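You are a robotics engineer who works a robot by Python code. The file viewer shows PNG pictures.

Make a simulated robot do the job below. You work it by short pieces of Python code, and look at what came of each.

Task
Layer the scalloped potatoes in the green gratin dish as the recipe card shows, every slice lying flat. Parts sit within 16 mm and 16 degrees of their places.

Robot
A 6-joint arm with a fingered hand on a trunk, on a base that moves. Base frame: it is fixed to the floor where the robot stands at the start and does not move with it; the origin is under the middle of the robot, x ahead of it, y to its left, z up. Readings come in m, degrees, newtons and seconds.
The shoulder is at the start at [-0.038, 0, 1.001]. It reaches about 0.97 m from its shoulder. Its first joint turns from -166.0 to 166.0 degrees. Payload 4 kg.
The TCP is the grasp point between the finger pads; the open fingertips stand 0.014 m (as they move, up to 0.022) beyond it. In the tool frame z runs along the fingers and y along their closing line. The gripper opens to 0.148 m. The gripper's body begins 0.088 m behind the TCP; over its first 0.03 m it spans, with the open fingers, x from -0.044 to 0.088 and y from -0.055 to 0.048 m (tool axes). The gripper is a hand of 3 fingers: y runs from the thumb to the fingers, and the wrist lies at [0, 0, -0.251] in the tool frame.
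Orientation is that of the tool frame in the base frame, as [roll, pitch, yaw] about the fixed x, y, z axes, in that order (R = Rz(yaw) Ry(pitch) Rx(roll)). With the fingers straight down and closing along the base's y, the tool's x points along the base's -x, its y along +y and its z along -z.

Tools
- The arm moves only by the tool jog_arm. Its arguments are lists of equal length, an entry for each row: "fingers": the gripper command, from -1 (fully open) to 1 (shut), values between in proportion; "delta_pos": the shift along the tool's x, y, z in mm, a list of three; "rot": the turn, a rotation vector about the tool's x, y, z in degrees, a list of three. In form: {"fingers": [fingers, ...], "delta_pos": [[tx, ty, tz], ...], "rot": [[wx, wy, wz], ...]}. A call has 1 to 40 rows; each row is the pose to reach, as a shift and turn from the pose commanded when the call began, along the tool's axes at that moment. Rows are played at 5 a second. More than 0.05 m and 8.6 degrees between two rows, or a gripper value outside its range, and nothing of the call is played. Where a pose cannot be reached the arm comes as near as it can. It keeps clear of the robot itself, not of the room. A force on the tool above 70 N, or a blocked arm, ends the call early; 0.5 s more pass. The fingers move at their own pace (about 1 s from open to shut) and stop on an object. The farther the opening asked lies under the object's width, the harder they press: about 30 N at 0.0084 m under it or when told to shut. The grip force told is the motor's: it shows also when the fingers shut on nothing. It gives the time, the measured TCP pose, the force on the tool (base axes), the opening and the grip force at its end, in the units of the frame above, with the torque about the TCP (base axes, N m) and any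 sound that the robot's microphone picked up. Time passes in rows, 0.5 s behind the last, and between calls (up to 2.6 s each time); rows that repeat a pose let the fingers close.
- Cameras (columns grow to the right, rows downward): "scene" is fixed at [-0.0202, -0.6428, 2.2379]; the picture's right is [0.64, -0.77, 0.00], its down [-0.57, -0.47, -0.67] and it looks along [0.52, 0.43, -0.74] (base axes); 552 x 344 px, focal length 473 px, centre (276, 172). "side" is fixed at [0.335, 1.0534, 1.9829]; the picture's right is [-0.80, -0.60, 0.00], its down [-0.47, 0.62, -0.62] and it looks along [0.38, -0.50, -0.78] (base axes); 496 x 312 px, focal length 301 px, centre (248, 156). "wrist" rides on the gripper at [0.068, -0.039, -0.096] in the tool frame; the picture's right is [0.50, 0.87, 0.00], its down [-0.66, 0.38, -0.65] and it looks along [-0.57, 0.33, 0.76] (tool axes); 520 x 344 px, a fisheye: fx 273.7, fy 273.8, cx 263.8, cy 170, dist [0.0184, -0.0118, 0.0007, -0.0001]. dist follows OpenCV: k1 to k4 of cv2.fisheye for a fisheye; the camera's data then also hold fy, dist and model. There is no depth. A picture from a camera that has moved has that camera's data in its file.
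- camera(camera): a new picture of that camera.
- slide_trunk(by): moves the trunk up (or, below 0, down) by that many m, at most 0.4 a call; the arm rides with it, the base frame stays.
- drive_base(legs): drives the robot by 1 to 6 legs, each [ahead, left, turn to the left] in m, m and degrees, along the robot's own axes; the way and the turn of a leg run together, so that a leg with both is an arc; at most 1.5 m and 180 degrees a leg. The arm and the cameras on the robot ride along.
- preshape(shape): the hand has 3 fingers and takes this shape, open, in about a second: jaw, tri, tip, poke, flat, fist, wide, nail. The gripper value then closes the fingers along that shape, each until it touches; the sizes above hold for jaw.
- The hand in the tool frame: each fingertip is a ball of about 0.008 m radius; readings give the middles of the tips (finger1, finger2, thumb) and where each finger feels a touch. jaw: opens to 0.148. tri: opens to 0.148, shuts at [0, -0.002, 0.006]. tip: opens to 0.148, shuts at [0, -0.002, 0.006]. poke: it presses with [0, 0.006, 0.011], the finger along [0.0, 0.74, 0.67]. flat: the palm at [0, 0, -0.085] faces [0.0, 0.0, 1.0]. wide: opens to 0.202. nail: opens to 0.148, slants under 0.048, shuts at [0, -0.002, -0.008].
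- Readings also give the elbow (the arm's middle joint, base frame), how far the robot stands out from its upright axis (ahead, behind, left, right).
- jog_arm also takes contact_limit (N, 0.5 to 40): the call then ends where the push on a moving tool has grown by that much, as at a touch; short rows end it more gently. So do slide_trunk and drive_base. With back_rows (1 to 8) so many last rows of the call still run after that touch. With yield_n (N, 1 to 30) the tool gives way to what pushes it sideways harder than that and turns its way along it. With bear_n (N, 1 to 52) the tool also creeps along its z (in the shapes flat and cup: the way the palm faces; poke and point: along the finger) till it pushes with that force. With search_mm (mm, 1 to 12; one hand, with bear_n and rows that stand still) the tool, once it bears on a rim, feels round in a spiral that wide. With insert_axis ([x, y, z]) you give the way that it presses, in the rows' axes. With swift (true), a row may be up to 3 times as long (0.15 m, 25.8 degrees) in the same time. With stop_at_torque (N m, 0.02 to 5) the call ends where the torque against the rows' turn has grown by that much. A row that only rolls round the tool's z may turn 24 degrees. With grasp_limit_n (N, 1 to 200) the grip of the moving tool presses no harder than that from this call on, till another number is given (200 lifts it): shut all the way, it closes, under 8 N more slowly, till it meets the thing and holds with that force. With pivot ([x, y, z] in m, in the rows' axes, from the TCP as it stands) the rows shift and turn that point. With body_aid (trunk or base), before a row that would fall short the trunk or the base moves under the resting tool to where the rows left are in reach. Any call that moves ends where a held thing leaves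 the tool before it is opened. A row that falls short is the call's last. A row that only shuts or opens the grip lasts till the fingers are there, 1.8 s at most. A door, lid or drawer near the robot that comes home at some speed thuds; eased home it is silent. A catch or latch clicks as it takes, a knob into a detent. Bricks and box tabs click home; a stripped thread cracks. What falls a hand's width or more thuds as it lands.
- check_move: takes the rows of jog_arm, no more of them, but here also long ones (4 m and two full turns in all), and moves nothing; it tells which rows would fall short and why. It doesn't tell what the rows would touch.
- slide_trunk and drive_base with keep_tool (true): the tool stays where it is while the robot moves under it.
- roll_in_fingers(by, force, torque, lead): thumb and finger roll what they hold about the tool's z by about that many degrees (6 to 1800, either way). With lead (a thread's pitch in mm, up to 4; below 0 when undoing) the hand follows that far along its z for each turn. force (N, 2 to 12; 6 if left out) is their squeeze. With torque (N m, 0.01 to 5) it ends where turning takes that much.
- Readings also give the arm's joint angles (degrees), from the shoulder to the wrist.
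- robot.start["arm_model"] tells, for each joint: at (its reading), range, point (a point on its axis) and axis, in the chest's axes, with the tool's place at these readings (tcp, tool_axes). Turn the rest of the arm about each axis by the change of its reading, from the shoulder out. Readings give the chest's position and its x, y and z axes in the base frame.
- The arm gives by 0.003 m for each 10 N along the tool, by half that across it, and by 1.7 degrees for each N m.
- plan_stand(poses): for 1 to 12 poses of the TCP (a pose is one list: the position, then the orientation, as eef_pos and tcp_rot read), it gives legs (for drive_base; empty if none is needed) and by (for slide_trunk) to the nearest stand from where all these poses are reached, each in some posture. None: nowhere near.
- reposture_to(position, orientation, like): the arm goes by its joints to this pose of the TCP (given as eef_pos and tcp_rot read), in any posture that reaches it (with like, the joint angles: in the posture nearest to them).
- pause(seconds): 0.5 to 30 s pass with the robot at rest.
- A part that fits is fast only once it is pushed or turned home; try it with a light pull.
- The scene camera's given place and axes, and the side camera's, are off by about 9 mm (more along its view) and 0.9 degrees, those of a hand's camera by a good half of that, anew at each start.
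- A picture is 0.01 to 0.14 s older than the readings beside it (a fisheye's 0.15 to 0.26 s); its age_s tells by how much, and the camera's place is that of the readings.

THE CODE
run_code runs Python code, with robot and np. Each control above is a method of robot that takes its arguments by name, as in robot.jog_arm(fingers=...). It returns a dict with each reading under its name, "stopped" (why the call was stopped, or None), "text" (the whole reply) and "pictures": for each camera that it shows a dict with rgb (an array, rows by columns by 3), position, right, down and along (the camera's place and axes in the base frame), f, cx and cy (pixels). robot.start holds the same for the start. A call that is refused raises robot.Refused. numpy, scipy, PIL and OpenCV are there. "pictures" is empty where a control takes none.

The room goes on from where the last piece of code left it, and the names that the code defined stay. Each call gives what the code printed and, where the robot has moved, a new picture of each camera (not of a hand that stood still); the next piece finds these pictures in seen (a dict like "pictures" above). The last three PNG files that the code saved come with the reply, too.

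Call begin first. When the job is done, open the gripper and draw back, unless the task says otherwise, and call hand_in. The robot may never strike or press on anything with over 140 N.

Request:
begin()

```text
The code runs in /workdir/runs/start0.
clock: 0.0
eef_pos: [0.3873, 0.0232, 1.0821]
tcp_rot: [-180.0, -0.1, 180.0]
contact_force: [-0.4, -0.5, -0.4]
wrist_torque: [-0.01, 0.01, -0.01]
width: 0.1479
grip_force: 0.1
shape: jaw
fingertips: [[0.0707, 0.0406, 0.0051], [-0.0706, 0.0411, 0.0058], [0.0007, -0.0819, 0.0057]]
joint angles: [-3.8, -4.6, 0.0, 95.5, -0.8, 77.8, -86.2]
elbow: [0.0444, 0.0012, 1.3681]
trunk travel left (down, up): [-0.15, 0.167]
robot x, y, heading: [0.0023, -0.0037, 0.2]
stands out: [0.471, 0.316, 0.329, 0.26]
chest position: [-0.0659, -0.0001, 1.0074]
chest axes: [[0.9806, 0.0, -0.196], [0.0, 1.0, 0.0], [0.196, 0.0, 0.9806]]
at 0 s; pictures: scene, wrist, side
```

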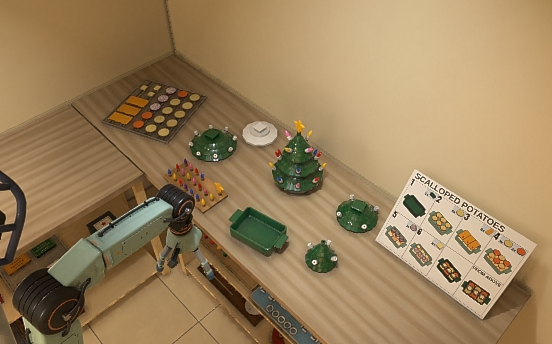

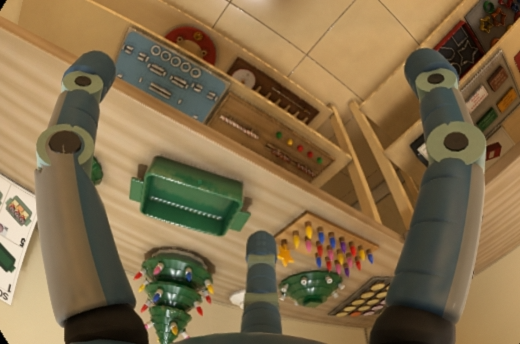

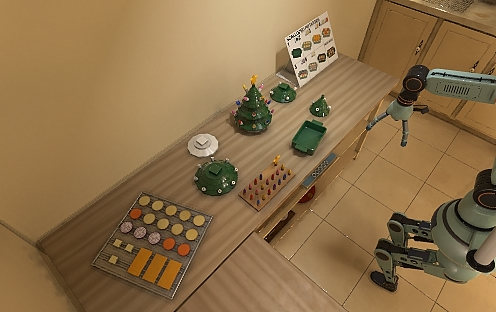

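```python
from PIL import Image
import cv2, json
s=robot.start
print({k:v for k,v in s.items() if k not in ('pictures','text')})
for k,p in s['pictures'].items():
    print(k,{a:b for a,b in p.items() if a!='rgb'})
def crop(img,box,sc,name):
    im=Image.fromarray(img).crop(box)
    im=im.resize((int(im.width*sc),int(im.height*sc)),Image.LANCZOS); im.save(name)
crop(s['pictures']['scene']['rgb'],(365,160,545,330),6,'a.png')
crop(s['pictures']['side']['rgb'],(80,180,230,305),7,'b.png')
crop(s['pictures']['scene']['rgb'],(90,70,400,290),4,'c.png')
```

```text
{'stopped': None, 'clock': 0.0, 'eef_pos': [0.3873, 0.0232, 1.0821], 'tcp_rot': [-180.0, -0.1, 180.0], 'contact_force': [-0.4, -0.5, -0.4], 'wrist_torque': [-0.01, 0.01, -0.01], 'width': 0.1479, 'grip_force': 0.1, 'shape': 'jaw', 'fingertips': [[0.0707, 0.0406, 0.0051], [-0.0706, 0.0411, 0.0058], [0.0007, -0.0819, 0.0057]], 'joint angles': [-3.8, -4.6, 0.0, 95.5, -0.8, 77.8, -86.2], 'elbow': [0.0444, 0.0012, 1.3681], 'trunk travel left (down, up)': [-0.15, 0.167], 'robot x, y, heading': [0.0023, -0.0037, 0.2], 'stands out': [0.471, 0.316, 0.329, 0.26], 'chest position': [-0.0659, -0.0001, 1.0074], 'chest axes': [[0.9806, 0.0, -0.196], [0.0, 1.0, 0.0], [0.196, 0.0, 0.9806]], 'arm_model': {'at': [-3.75, -4.62, 0.0, 95.5, -0.75, 77.83, -86.16], 'range': [[-164.0, 164.0], [-84.0, 118.0], [0.0, 0.0], [2.0, 147.0], [-164.0, 164.0], [-115.0, 115.0], [-172.0, 172.0]], 'point': [[0.03, 0.0, -0.1675], [0.03, 0.0, 0.0], [0.021, -0.0006, 0.112], [0.0377, 0.0005, 0.3762], [0.1486, 0.0078, 0.4126], [0.3831, 0.0232, 0.409], [0.3969, 0.0232, 0.3403]], 'axis': [[0.0, 0.0, -1.0], [-0.0654, 0.9979, 0.0], [0.0, 0.0, 0.0], [-0.0654, 0.9979, 0.0], [0.9977, 0.0654, -0.0154], [-0.0656, 0.9978, -0.0131], [0.1962, 0.0, -0.9806]], 'slides': [False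, False, False, False, False, False, False], 'tcp': [0.4323, 0.0232, 0.1631], 'tool_axes': [[-0.9806, 0.0001, -0.1962], [0.0001, 1.0, 0.0], [0.1962, 0.0, -0.9806]]}}
scene {'position': array([-0.0202, -0.6428,  2.2379]), 'right': array([ 0.6403, -0.7681,  0.    ]), 'down': array([-0.5689, -0.4742, -0.672 ]), 'along': array([ 0.5162,  0.4303, -0.7406]), 'f': 472.6, 'cx': 276.0, 'cy': 172.0, 'age_s': 0.03}
wrist {'position': array([ 0.3196, -0.0163,  1.1775]), 'right': array([-5.004e-01,  8.658e-01, -2.000e-04]), 'down': array([0.6552, 0.3789, 0.6535]), 'along': array([ 0.5659,  0.3269, -0.757 ]), 'f': 273.7, 'cx': 263.8, 'cy': 170.0, 'fy': 273.8, 'dist': array([ 0.0184, -0.0118,  0.0007, -0.0001]), 'model': 'fisheye', 'age_s': 0.175}
side {'position': array([0.335 , 1.0534, 1.9829]), 'right': array([-0.7975, -0.6033,  0.    ]), 'down': array([-0.4725,  0.6246, -0.6217]), 'along': array([ 0.3751, -0.4958, -0.7832]), 'f': 300.8, 'cx': 248.0, 'cy': 156.0, 'age_s': 0.024}
at 0 s; pictures: a.png, b.png, c.png
```

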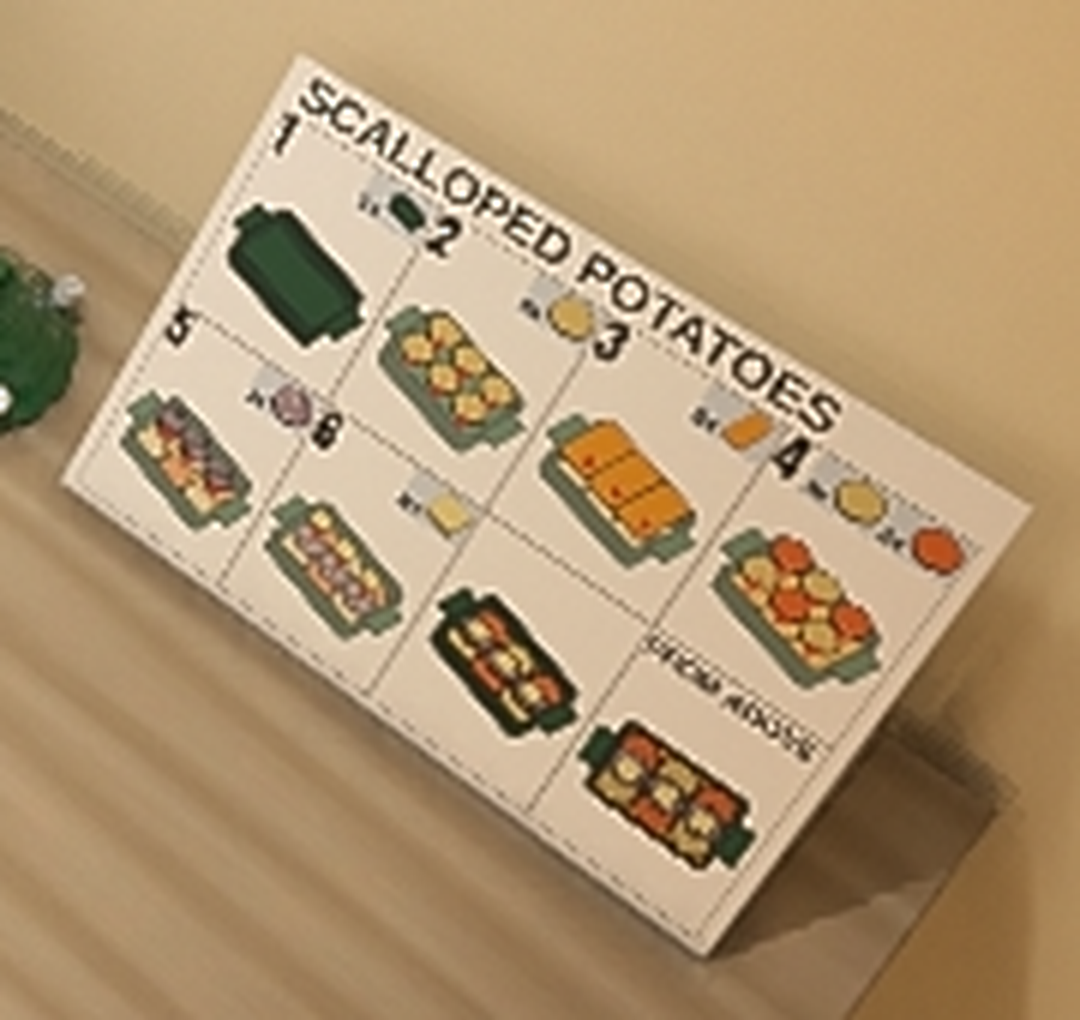

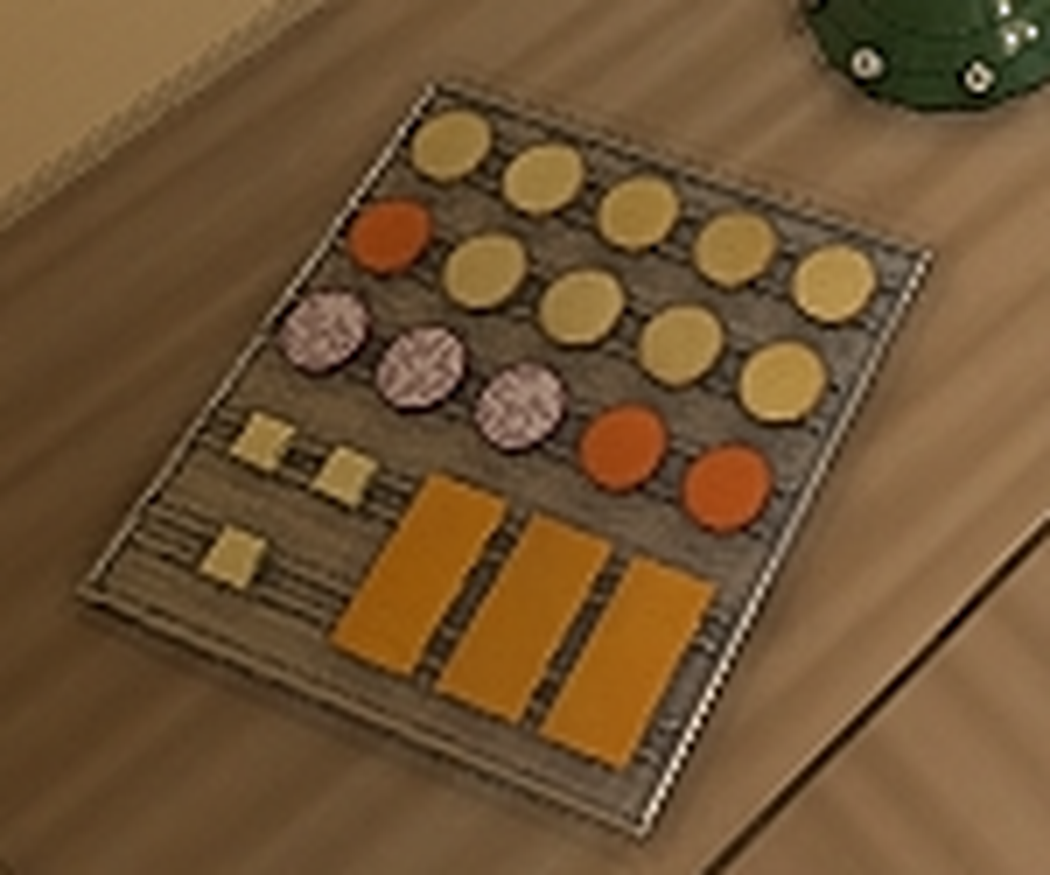

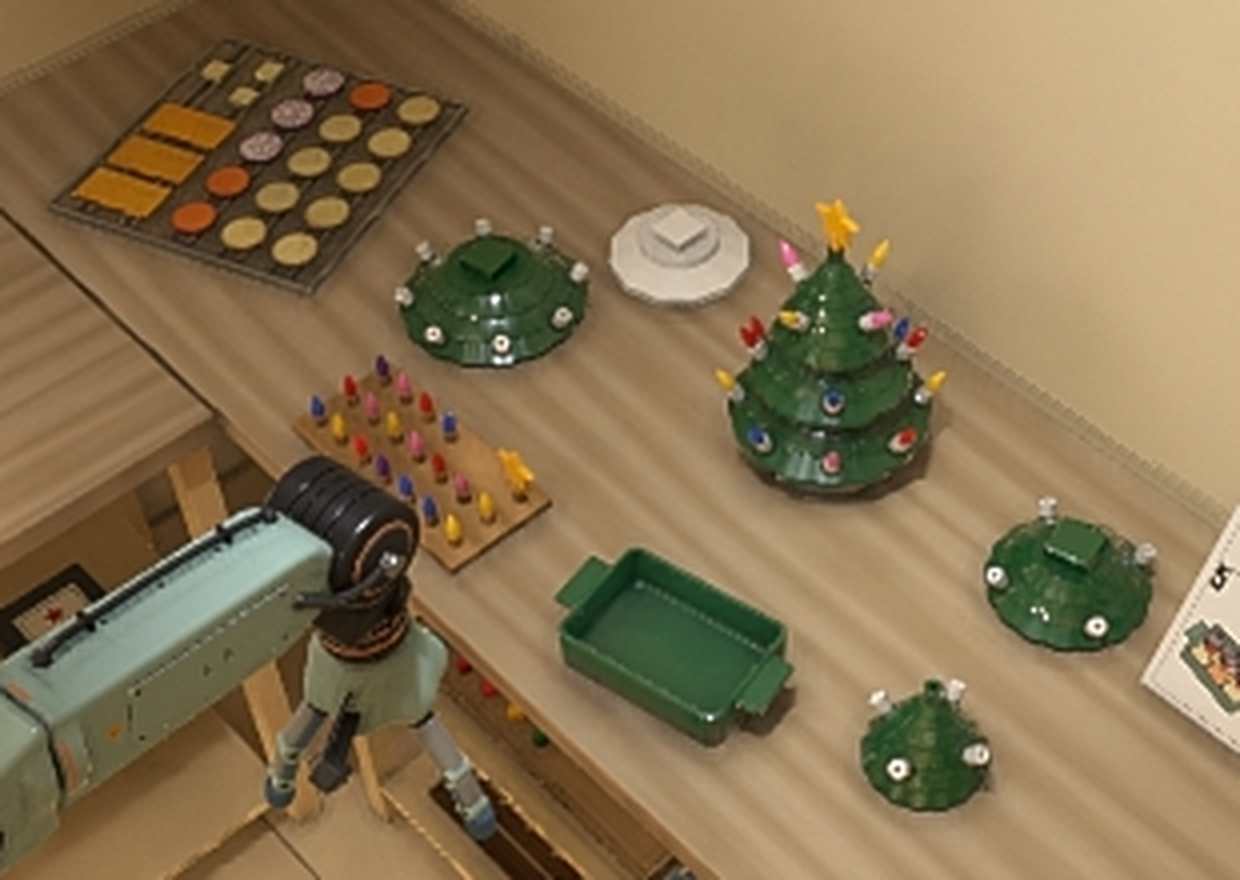

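```python
from scipy.spatial.transform import Rotation as Rot
np.set_printoptions(precision=4,suppress=True,linewidth=150)
def ray(p,u,v):
    if p.get('model')=='fisheye':
        K=np.array([[p['f'],0,p['cx']],[0,p['fy'],p['cy']],[0,0,1.]])
        x,y=cv2.fisheye.undistortPoints(np.array([[[u,v]]],float),K,np.array(p['dist'],float))[0,0]
    else:
        x,y=(u-p['cx'])/p['f'],(v-p['cy'])/p['f']
    d=x*np.array(p['right'])+y*np.array(p['down'])+np.array(p['along'])
    return np.array(p['position']),d/np.linalg.norm(d)
def proj(p,X):
    X=np.atleast_2d(np.array(X,float))-p['position']
    c=np.stack([X@p['right'],X@p['down'],X@p['along']],1)
    if p.get('model')=='fisheye':
        r=np.hypot(c[:,0],c[:,1]); th=np.arctan2(r,c[:,2]); k=p['dist']
        td=th*(1+k[0]*th**2+k[1]*th**4+k[2]*th**6+k[3]*th**8)
        return np.stack([p['cx']+p['f']*td*c[:,0]/r,p['cy']+p['fy']*td*c[:,1]/r],1)
    return np.stack([p['cx']+p['f']*c[:,0]/c[:,2],p['cy']+p['f']*c[:,1]/c[:,2]],1)
def tri(*rays):
    A=np.zeros((3,3));b=np.zeros(3)
    for o,d in rays:
        M=np.eye(3)-np.outer(d,d);A+=M;b+=M@o
    X=np.linalg.solve(A,b)
    return X,max(np.linalg.norm(np.cross(X-o,d)) for o,d in rays)
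def onz(p,u,v,z):
    o,d=ray(p,u,v);return o+d*(z-o[2])/d[2]
S0=s['pictures']['scene'];D0=s['pictures']['side']
def sc(x,y):return (90+x/4,70+y/4)
def sd(x,y):return (80+x/7,180+y/7)
for n,a,b in [('p near',sc(294,249),sd(833,285)),('p far',sc(418,110),sd(451,146)),('orange',sc(194,217),sd(727,488)),('onion',sc(323,82),sd(325,330)),('butter',sc(216,71),sd(233,557)),('cheese',sc(122,192),sd(628,661)),
  ('star',sc(836,222),(254,79)),('dish',sc(672,660),(309,138)),('white',sc(679,228),(203,141)),('cardTL',(415,169),(285,39)),('cardTR',(537,244),(327,11)),('cardBL',(375,240),(299,87)),('cardBR',(483,319),(338,57))]:
    print(n,*tri(ray(S0,*a),ray(D0,*b)))
crop(D0['rgb'],(160,0,420,260),4,'a.png')
crop(S0['rgb'],(0,0,552,344),2.5,'b.png')
crop(D0['rgb'],(0,0,496,312),2.5,'c.png')
```

```text
p near [0.8436 0.719  0.813 ] 0.005553537675455185
p far [1.1022 0.7939 0.8108] 0.006599588074238088
orange [0.8073 0.8473 0.8107] 0.004905597604932875
onion [1.0666 0.9228 0.8091] 0.006337247106394606
butter [0.9992 1.0416 0.8069] 0.006542377190093496
cheese [0.7839 0.9479 0.8067] 0.00464497879998686
star [1.0121 0.1056 1.0929] 0.006057989128441613
dish [0.7017 0.0353 0.819 ] 0.009897244318557688
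white [1.1152 0.3933 0.843 ] 0.0038774684371663906
cardTL [ 1.1074 -0.3134  1.0703] 0.003359193601483846
cardTR [ 1.0677 -0.7346  1.0744] 0.005097712477957444
cardBL [ 0.9623 -0.2988  0.8084] 0.00992961037746266
cardBR [ 0.918  -0.7241  0.8126] 0.006833049346662707
at 0 s; pictures: a.png, b.png, c.png
```

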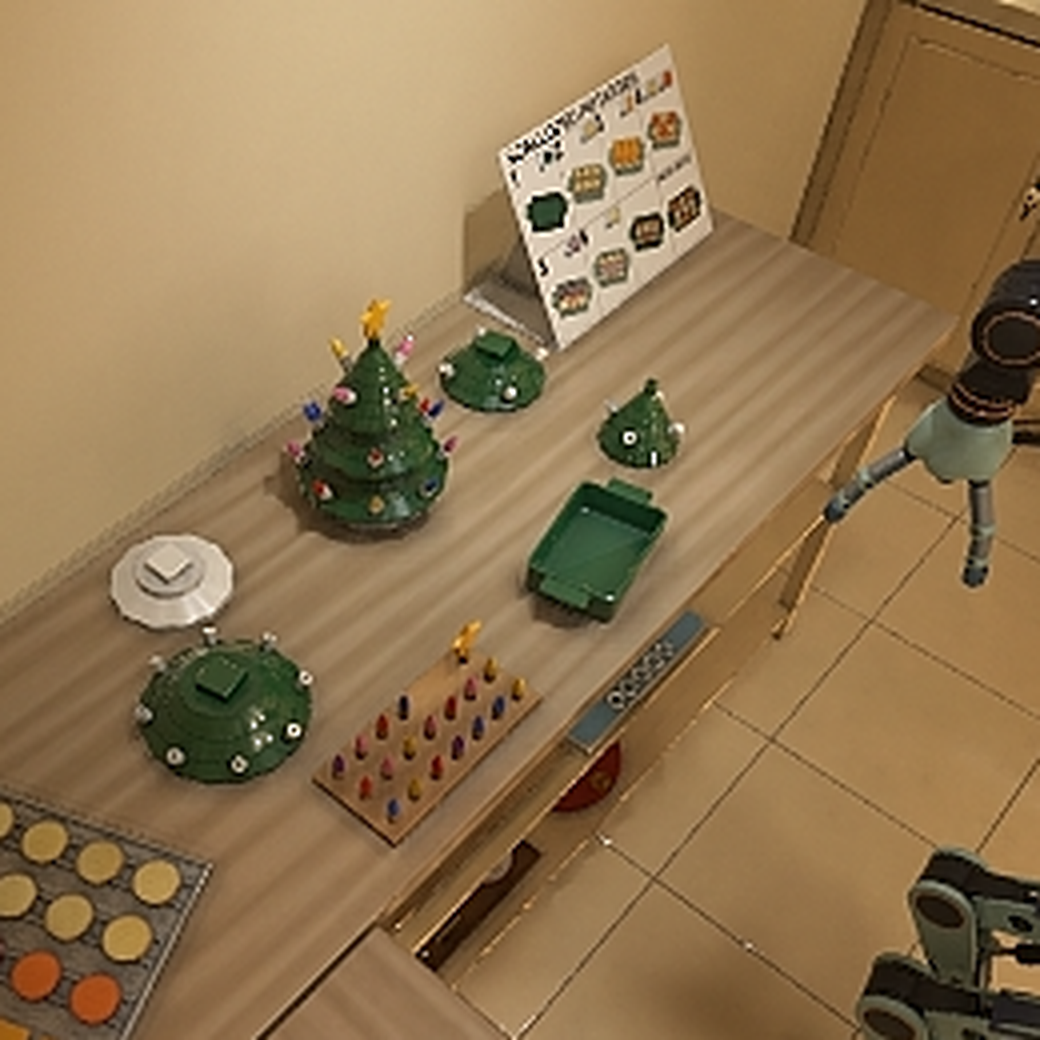

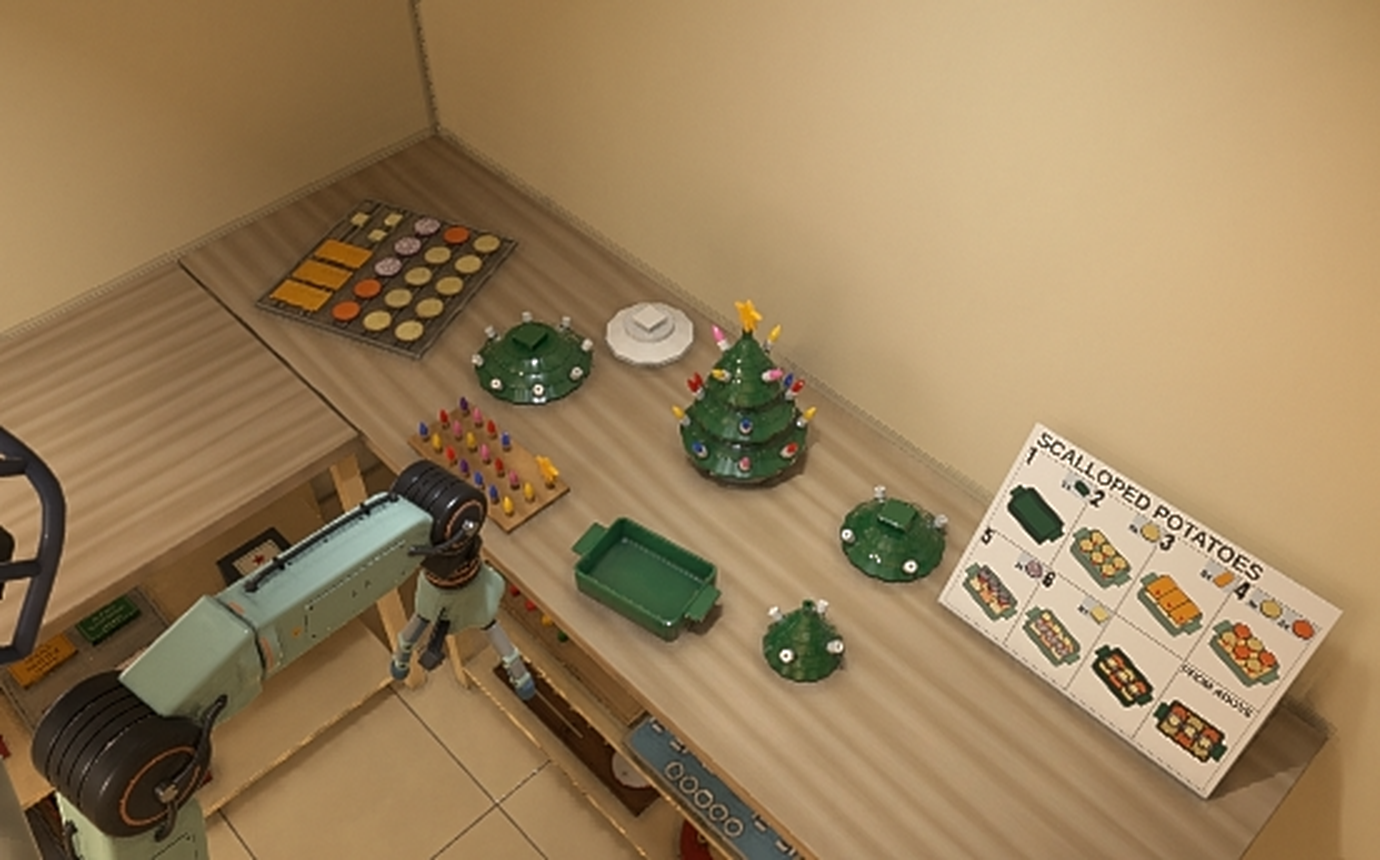

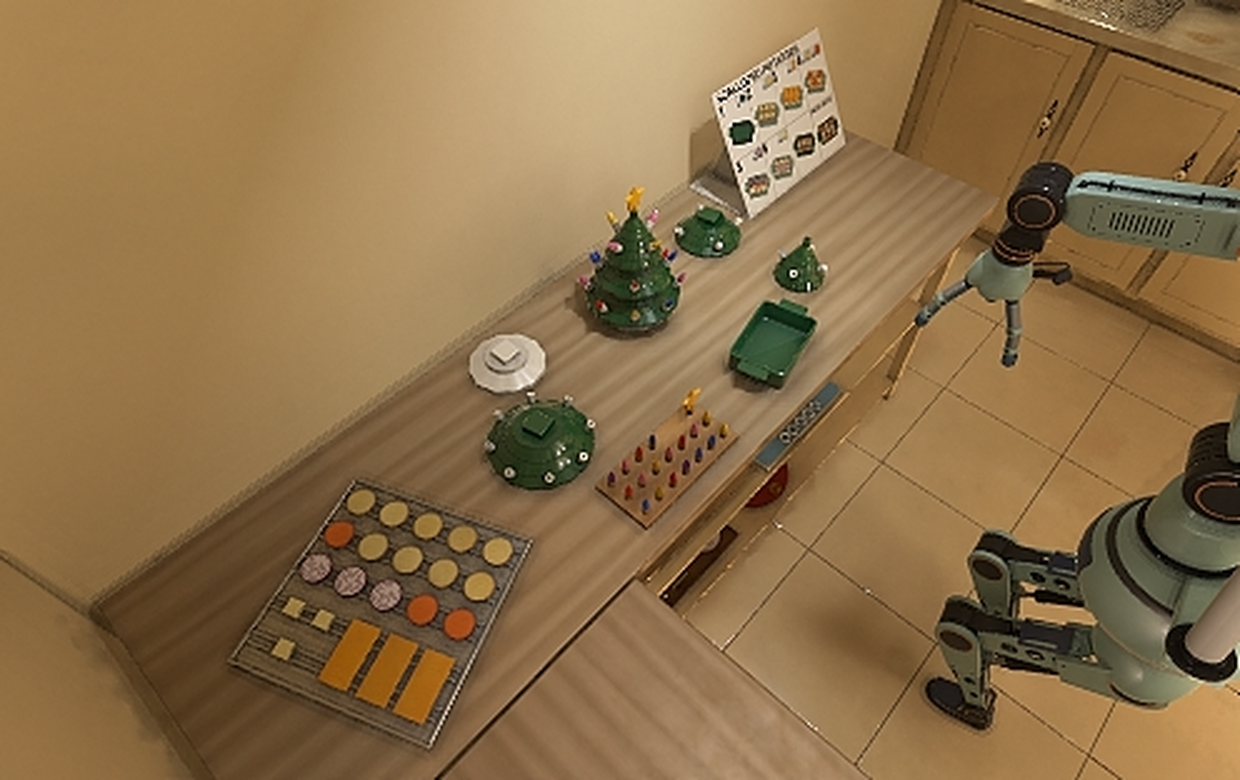

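```python
for n,a,b in [('inner corner',(358/2.5,436/2.5),(637/2.5,580/2.5)),('far corner',(437/2.5,133/2.5),(92/2.5,612/2.5))]:
    print(n,*tri(ray(S0,*a),ray(D0,*b)))
for n,b in [('right front',(995,197)),('side edge',(870,778)),('front',(900,305))]:
    print(n,onz(D0,b[0]/2.5,b[1]/2.5,0.8))
for n,b in [('side edge',(40,625)),('front',(790,850)),('front2',(500,565))]:
    print(n,onz(S0,b[0]/2.5,b[1]/2.5,0.8))
print('foot',onz(D0,930/2.5,688/2.5,0.02),'knee',onz(D0,945/2.5,620/2.5,0.35))
for poses in [[[0.70,0.035,0.83,180,0,180]],[[1.10,0.79,0.82,180,0,180],[1.0,1.04,0.82,180,0,180]],[[0.70,0.035,0.83,180,0,180],[1.10,0.79,0.82,180,0,180],[1.0,1.04,0.82,180,0,180]],[[0.70,0.035,0.83,180,0,180],[0.84,0.72,0.82,180,0,180],[0.78,0.95,0.82,180,0,180]]]:
    r=robot.plan_stand(poses=poses);print(r['text'])
```

```text
inner corner [0.6321 0.6089 0.7916] 0.003950583406966419
far corner [1.327  1.1941 0.7699] 0.004819252244603142
right front [ 0.5222 -0.7617  0.8   ]
side edge [0.1916 0.6526 0.8   ]
front [ 0.5533 -0.2591  0.8   ]
side edge [0.0981 0.6652 0.8   ]
front [ 0.5203 -0.354   0.8   ]
front2 [0.5924 0.2361 0.8   ]
foot [0.0664 0.1059 0.02  ] knee [0.1436 0.1047 0.35  ]
legs: [[0.15, 0.0, 0.0]]
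by: 0.1
legs: None
by: None
legs: None
by: None
legs: None
by: None
at 0 s; pictures: scene, wrist, side
```

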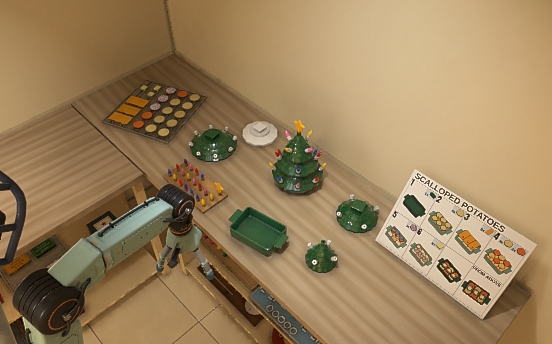

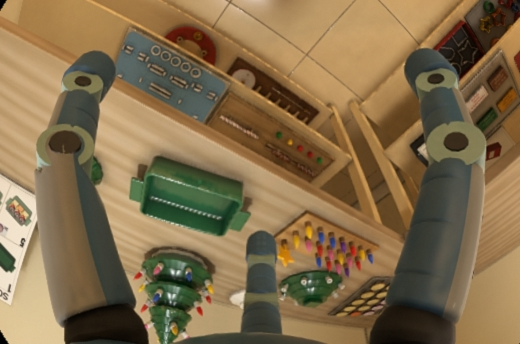

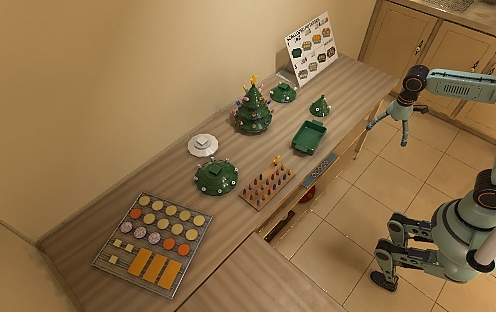

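```python
def ps(poses):
    r=robot.plan_stand(poses=[[float(x) for x in p] for p in poses]);return r.get('legs'),r.get('by')
for P in [(0.84,0.72),(0.78,0.95),(0.95,0.85),(1.10,0.79),(1.07,0.92),(1.0,1.04)]:
    for yaw in (180,-135):
        for pitch in (0,20,40):
            R=Rot.from_euler('z',40,degrees=True)*Rot.from_euler('y',-pitch,degrees=True)*Rot.from_euler('z',-40,degrees=True)*Rot.from_euler('xyz',[180,0,yaw],degrees=True)
            print(P,yaw,pitch,ps([[*P,0.82,*R.as_euler('xyz',degrees=True)]]))
```

```text
(0.84, 0.72) 180 0 ([[0.375, 0.375, 0.0]], 0.1)
(0.84, 0.72) 180 20 ([[0.375, 0.3, 0.0]], 0.0)
(0.84, 0.72) 180 40 ([[0.3, 0.3, 0.0]], 0.0)
(0.84, 0.72) -135 0 ([[0.375, 0.375, 0.0]], 0.1)
(0.84, 0.72) -135 20 ([[0.375, 0.3, 0.0]], 0.0)
(0.84, 0.72) -135 40 ([[0.3, 0.3, 0.0]], 0.0)
(0.78, 0.95) 180 0 (None, None)
(0.78, 0.95) 180 20 ([[0.375, 0.375, 0.0]], 0.0)
(0.78, 0.95) 180 40 ([[0.375, 0.375, 0.0]], 0.0)
(0.78, 0.95) -135 0 (None, None)
(0.78, 0.95) -135 20 ([[0.375, 0.375, 0.0]], 0.0)
(0.78, 0.95) -135 40 ([[0.375, 0.375, 0.0]], 0.0)
(0.95, 0.85) 180 0 (None, None)
(0.95, 0.85) 180 20 ([[0.375, 0.375, 0.0]], 0.1)
(0.95, 0.85) 180 40 ([[0.375, 0.375, 0.0]], 0.0)
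(0.95, 0.85) -135 0 (None, None)
(0.95, 0.85) -135 20 ([[0.375, 0.375, 0.0]], 0.1)
(0.95, 0.85) -135 40 ([[0.375, 0.375, 0.0]], 0.0)
(1.1, 0.79) 180 0 (None, None)
(1.1, 0.79) 180 20 (None, None)
(1.1, 0.79) 180 40 (None, None)
(1.1, 0.79) -135 0 (None, None)
(1.1, 0.79) -135 20 (None, None)
(1.1, 0.79) -135 40 (None, None)
(1.07, 0.92) 180 0 (None, None)
(1.07, 0.92) 180 20 (None, None)
(1.07, 0.92) 180 40 (None, None)
(1.07, 0.92) -135 0 (None, None)
(1.07, 0.92) -135 20 (None, None)
(1.07, 0.92) -135 40 (None, None)
(1.0, 1.04) 180 0 (None, None)
(1.0, 1.04) 180 20 (None, None)
(1.0, 1.04) 180 40 (None, None)
(1.0, 1.04) -135 0 (None, None)
(1.0, 1.04) -135 20 (None, None)
(1.0, 1.04) -135 40 (None, None)
at 0 s; pictures: scene, wrist, side
```

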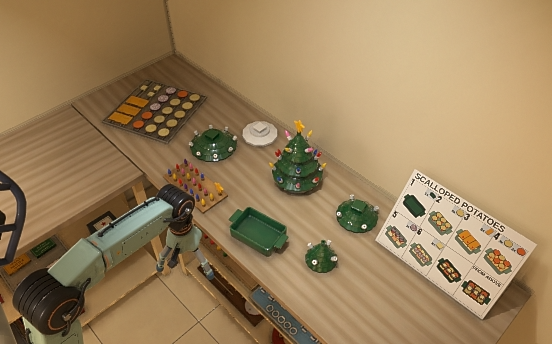

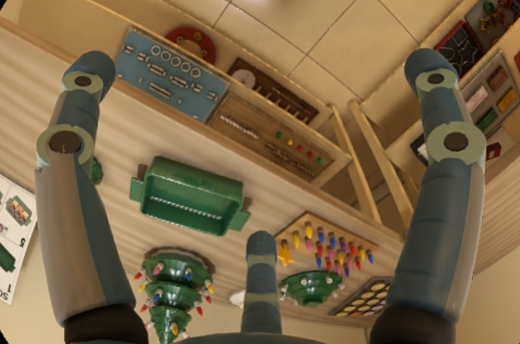

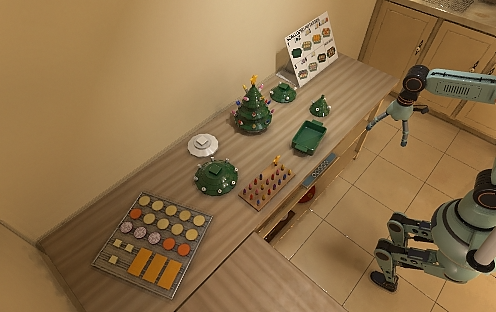

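```python
last=dict(s)
def upd(r):
    global last
    if r.get('eef_pos') is not None: last=r
    return r
def pose():
    return np.array(last['eef_pos']),Rot.from_euler('xyz',last['tcp_rot'],degrees=True)
def brief(r,keys=('stopped','clock','eef_pos','tcp_rot','contact_force','width','grip_force','joint angles')):
    print({k:r.get(k) for k in keys})
G=-1.0
def rows_to(wps,step=0.035,ang=7.0,p0=None,R0=None):
    if p0 is None: p0,R0=pose()
    dp=[];rv=[];pa,Ra=p0,R0
    for p,R in wps:
        p=np.array(p,float); R=Ra if R is None else R
        d=(Ra.inv()*R).as_rotvec()
        n=int(max(1,np.ceil(np.linalg.norm(p-pa)/step),np.ceil(np.degrees(np.linalg.norm(d))/ang)))
        for i in range(1,n+1):
            t=i/n
            dp.append((R0.inv().apply(pa+(p-pa)*t-p0)*1000).tolist())
            rv.append(np.degrees((R0.inv()*Ra*Rot.from_rotvec(d*t)).as_rotvec()).tolist())
        pa,Ra=p,R
    return dp,rv
def go(wps,g=None,step=0.035,ang=7.0,hold=0,**kw):
    global G
    if g is not None: G=g
    dp,rv=rows_to(wps,step,ang)
    dp+= [dp[-1]]*hold; rv+=[rv[-1]]*hold
    assert len(dp)<=40,len(dp)
    return upd(robot.jog_arm(fingers=[float(G)]*len(dp),delta_pos=dp,rot=rv,**kw))
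def chk(wps):
    dp,rv=rows_to(wps,0.08,20)
    return robot.check_move(fingers=[float(G)]*len(dp),delta_pos=dp,rot=rv)['text']
W0=s['pictures']['wrist']; p0,R0=pose()
CAM_R=R0.inv().as_matrix()@np.stack([W0['right'],W0['down'],W0['along']],1); CAM_P=R0.inv().apply(W0['position']-p0)
print(CAM_R,CAM_P)
def campose(c,target,down):
    a=np.array(target,float)-c;a/=np.linalg.norm(a)
    d=np.array(down,float);d-=a*(a@d);d/=np.linalg.norm(d)
    R=Rot.from_matrix(np.stack([np.cross(d,a),d,a],1)@CAM_R.T)
    return np.array(c)-R.apply(CAM_P),R
r=upd(robot.slide_trunk(by=0.12));print(r['text'])
r=upd(robot.drive_base(legs=[[0.2,-0.35,0]]));print(r['text'])
```

```text
[[ 0.5004 -0.6541 -0.5672]
 [ 0.8658  0.3789  0.3269]
 [ 0.0011 -0.6546  0.756 ]] [ 0.0679 -0.0395 -0.0953]
clock: 2.0
eef_pos: [0.3879, 0.0233, 1.2014]
tcp_rot: [-180.0, 0.0, 180.0]
contact_force: [0.4, 0.0, 1.0]
wrist_torque: [0.0, -0.01, -0.03]
width: 0.1479
grip_force: 0.2
shape: jaw
fingertips: [[0.0707, 0.0406, 0.0051], [-0.0706, 0.0411, 0.0058], [0.0007, -0.0819, 0.0057]]
joint angles: [-3.6, -3.0, 0.0, 97.6, -0.5, 77.5, -86.3]
elbow: [0.0436, -0.0013, 1.4898]
trunk travel left (down, up): [-0.27, 0.047]
robot x, y, heading: [0.0023, -0.0037, 0.2]
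stands out: [0.471, 0.282, 0.329, 0.26]
chest position: [-0.0558, 0.0006, 1.1245]
chest axes: [[0.9907, 0.0, -0.1363], [0.0, 1.0, 0.0], [0.1363, 0.0, 0.9907]]
clock: 5.9
eef_pos: [0.5868, -0.3144, 1.2025]
tcp_rot: [-180.0, 0.0, -179.7]
contact_force: [-0.6, 0.9, -0.4]
wrist_torque: [0.0, -0.01, 0.05]
width: 0.1479
grip_force: 0.0
shape: jaw
fingertips: [[0.0707, 0.0406, 0.0051], [-0.0706, 0.0411, 0.0058], [0.0007, -0.0819, 0.0057]]
joint angles: [-3.6, -3.0, 0.0, 97.6, -0.5, 77.6, -86.3]
elbow: [0.2437, -0.3369, 1.493]
trunk travel left (down, up): [-0.27, 0.047]
robot x, y, heading: [0.2018, -0.3362, 0.3]
stands out: [0.472, 0.281, 0.329, 0.26]
chest position: [0.1429, -0.34, 1.1241]
chest axes: [[0.9905, 0.0053, -0.1373], [-0.0053, 1.0, 0.0002], [0.1373, 0.0005, 0.9905]]
at 6 s; pictures: scene, wrist, side
```

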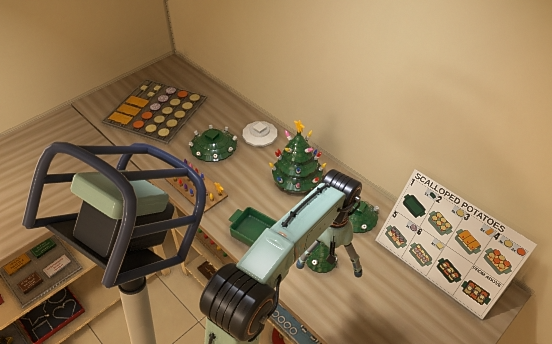

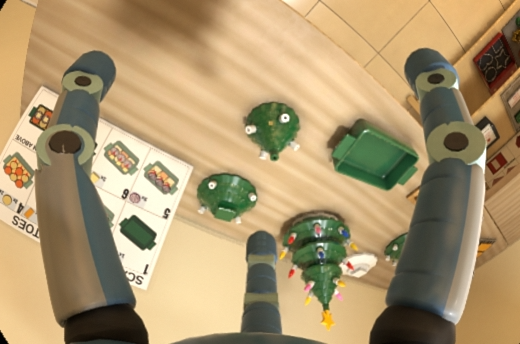

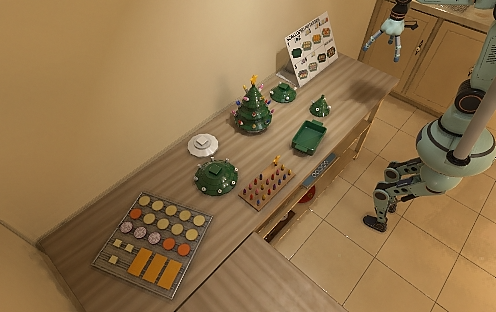

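```python
TL=np.array([1.1074,-0.3134,1.0703]);TR=np.array([1.0677,-0.7346,1.0744]);BL=np.array([0.9623,-0.2988,0.8084]);BR=np.array([0.918,-0.7241,0.8126])
cc=(TL+TR+BL+BR)/4; ex=(TR+BR-TL-BL)/2; ey=(BL+BR-TL-TR)/2
nrm=np.cross(ey,ex);nrm/=np.linalg.norm(nrm);print(nrm)
def rectify(p,o,ex,ey,W,H,interp=cv2.INTER_CUBIC):
    u,v=np.meshgrid((np.arange(W)+.5)/W,(np.arange(H)+.5)/H)
    X=o+u.reshape(-1,1)*ex+v.reshape(-1,1)*ey
    m=(proj(p,X)-0.5).reshape(H,W,2).astype(np.float32)
    return cv2.remap(p['rgb'],m[...,0],m[...,1],interp)
p,R=campose(cc+nrm*0.33,cc+0.25*(-ey),[0,0,1])
print(p,R.as_euler('xyz',degrees=True));print(chk([(p,R)]))
```

```text
[-0.866   0.0908  0.4918]
[ 0.8449 -0.4994  1.0655] [162.2802  27.6774 139.737 ]
every row is in reach
fingertips at the last pose, as now bent (base frame): [[0.821, -0.425, 1.038], [0.917, -0.506, 1.104], [0.806, -0.566, 1.038]]
at 6 s; pictures: scene, wrist, side
```

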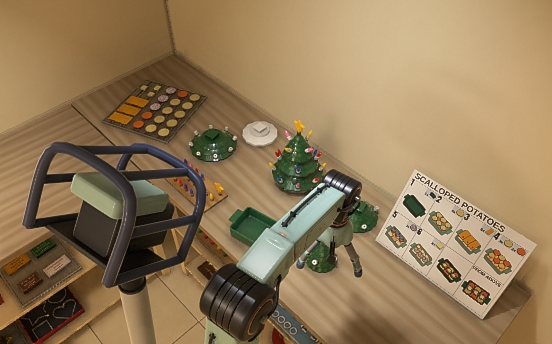

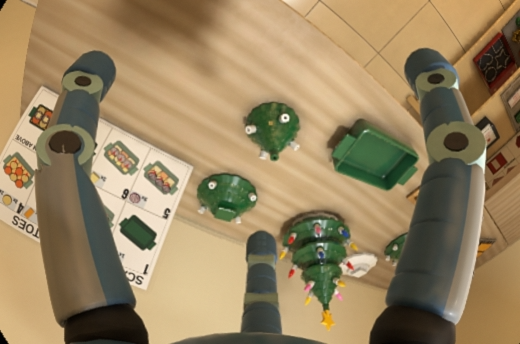

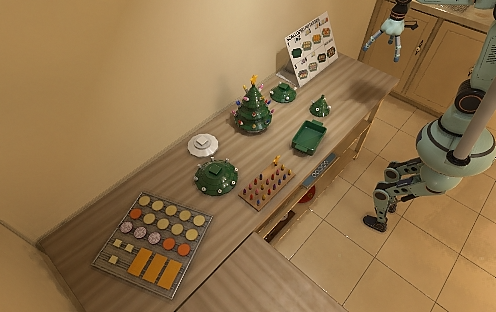

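```python
r=go([(p,R)]);brief(r)
w=robot.camera(camera='wrist')['pictures']['wrist']
Image.fromarray(rectify(w,TL-0.05*ex-0.05*ey,1.1*ex,1.1*ey,1400,1000)).save('a.png')
```

```text
{'stopped': None, 'clock': 8.3, 'eef_pos': [0.843, -0.4994, 1.0633], 'tcp_rot': [162.2, 27.6, 139.8], 'contact_force': [-0.7, 0.5, 0.0], 'width': 0.1479, 'grip_force': 0.0, 'joint angles': [16.4, 25.8, 0.0, 86.2, 15.3, 29.1, -80.8]}
at 8 s; pictures: scene, wrist, side, a.png
```

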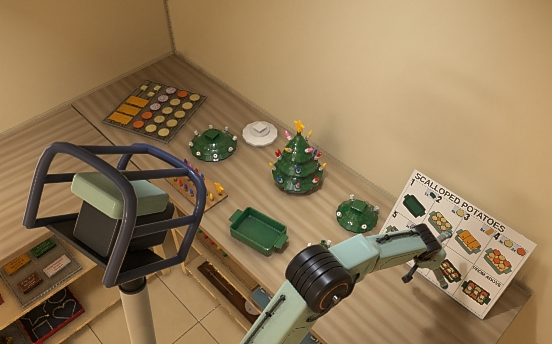

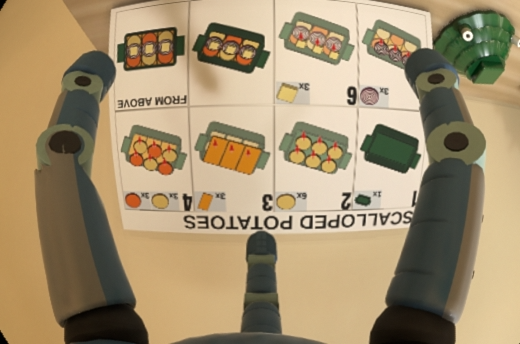

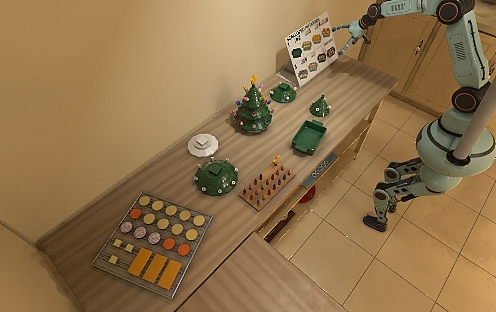

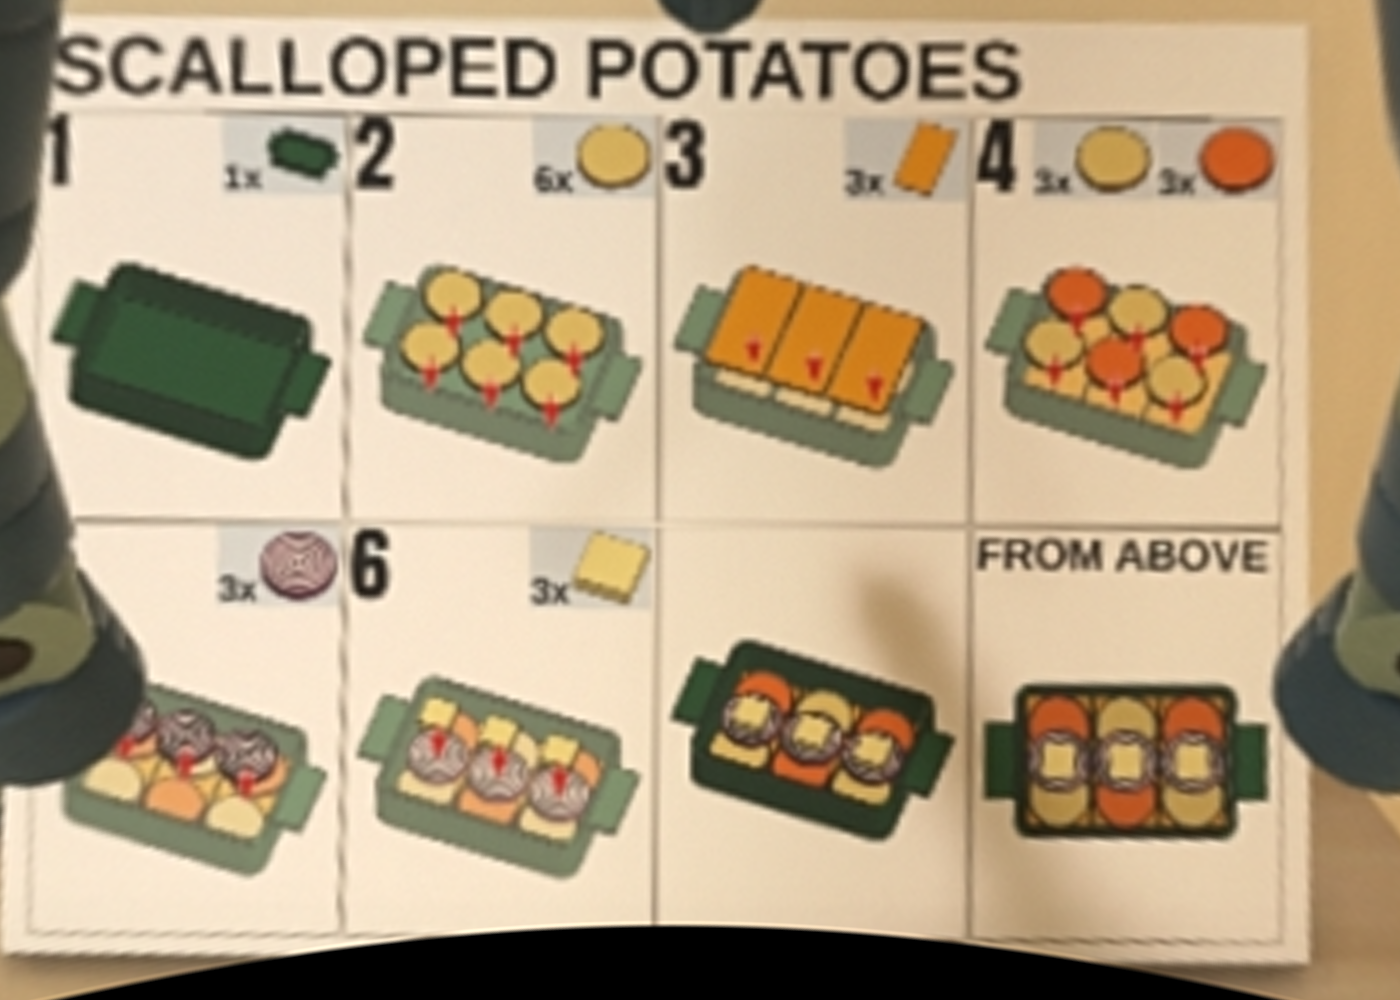

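```python
cardv=[]
for (u,v) in [(0.78,0.62),(0.35,0.52)]:
    t=TL+u*ex+v*ey
    p,R=campose(t+nrm*0.215,t-0.1*ey,[0,0,1])
    tips=p+R.apply(np.array(last['fingertips']))
    print((tips-TL)@nrm, chk([(p,R)]))
    r=go([(p,R)],hold=2);brief(r)
    cardv.append(robot.camera(camera='wrist')['pictures']['wrist'])
Image.fromarray(rectify(cardv[0],TL+0.48*ex+0.1*ey,0.54*ex,0.85*ey,1150,1280)).save('a.png')
Image.fromarray(rectify(cardv[1],TL+0.0*ex+0.1*ey,0.75*ex,0.85*ey,1400,1130)).save('b.png')
```

```text
[0.1104 0.0431 0.11  ] every row is in reach
fingertips at the last pose, as now bent (base frame): [[0.886, -0.553, 0.947], [0.987, -0.635, 1.004], [0.871, -0.695, 0.947]]
{'stopped': None, 'clock': 9.9, 'eef_pos': [0.9096, -0.6256, 0.9711], 'tcp_rot': [165.5, 23.7, 141.0], 'contact_force': [0.1, -0.7, -0.3], 'width': 0.1479, 'grip_force': 0.0, 'joint angles': [24.6, 52.3, 0.0, 50.7, 16.0, 44.4, -86.3]}
[0.1104 0.0431 0.11  ] every row is in reach
fingertips at the last pose, as now bent (base frame): [[0.919, -0.375, 0.969], [1.02, -0.457, 1.026], [0.905, -0.516, 0.969]]
{'stopped': None, 'clock': 11.6, 'eef_pos': [0.9483, -0.4495, 0.9929], 'tcp_rot': [165.5, 23.6, 141.0], 'contact_force': [0.5, -0.7, -0.1], 'width': 0.1479, 'grip_force': 0.1, 'joint angles': [9.0, 48.0, 0.0, 54.5, 3.2, 42.1, -64.1]}
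at 12 s; pictures: scene, wrist, side, a.png, b.png
```

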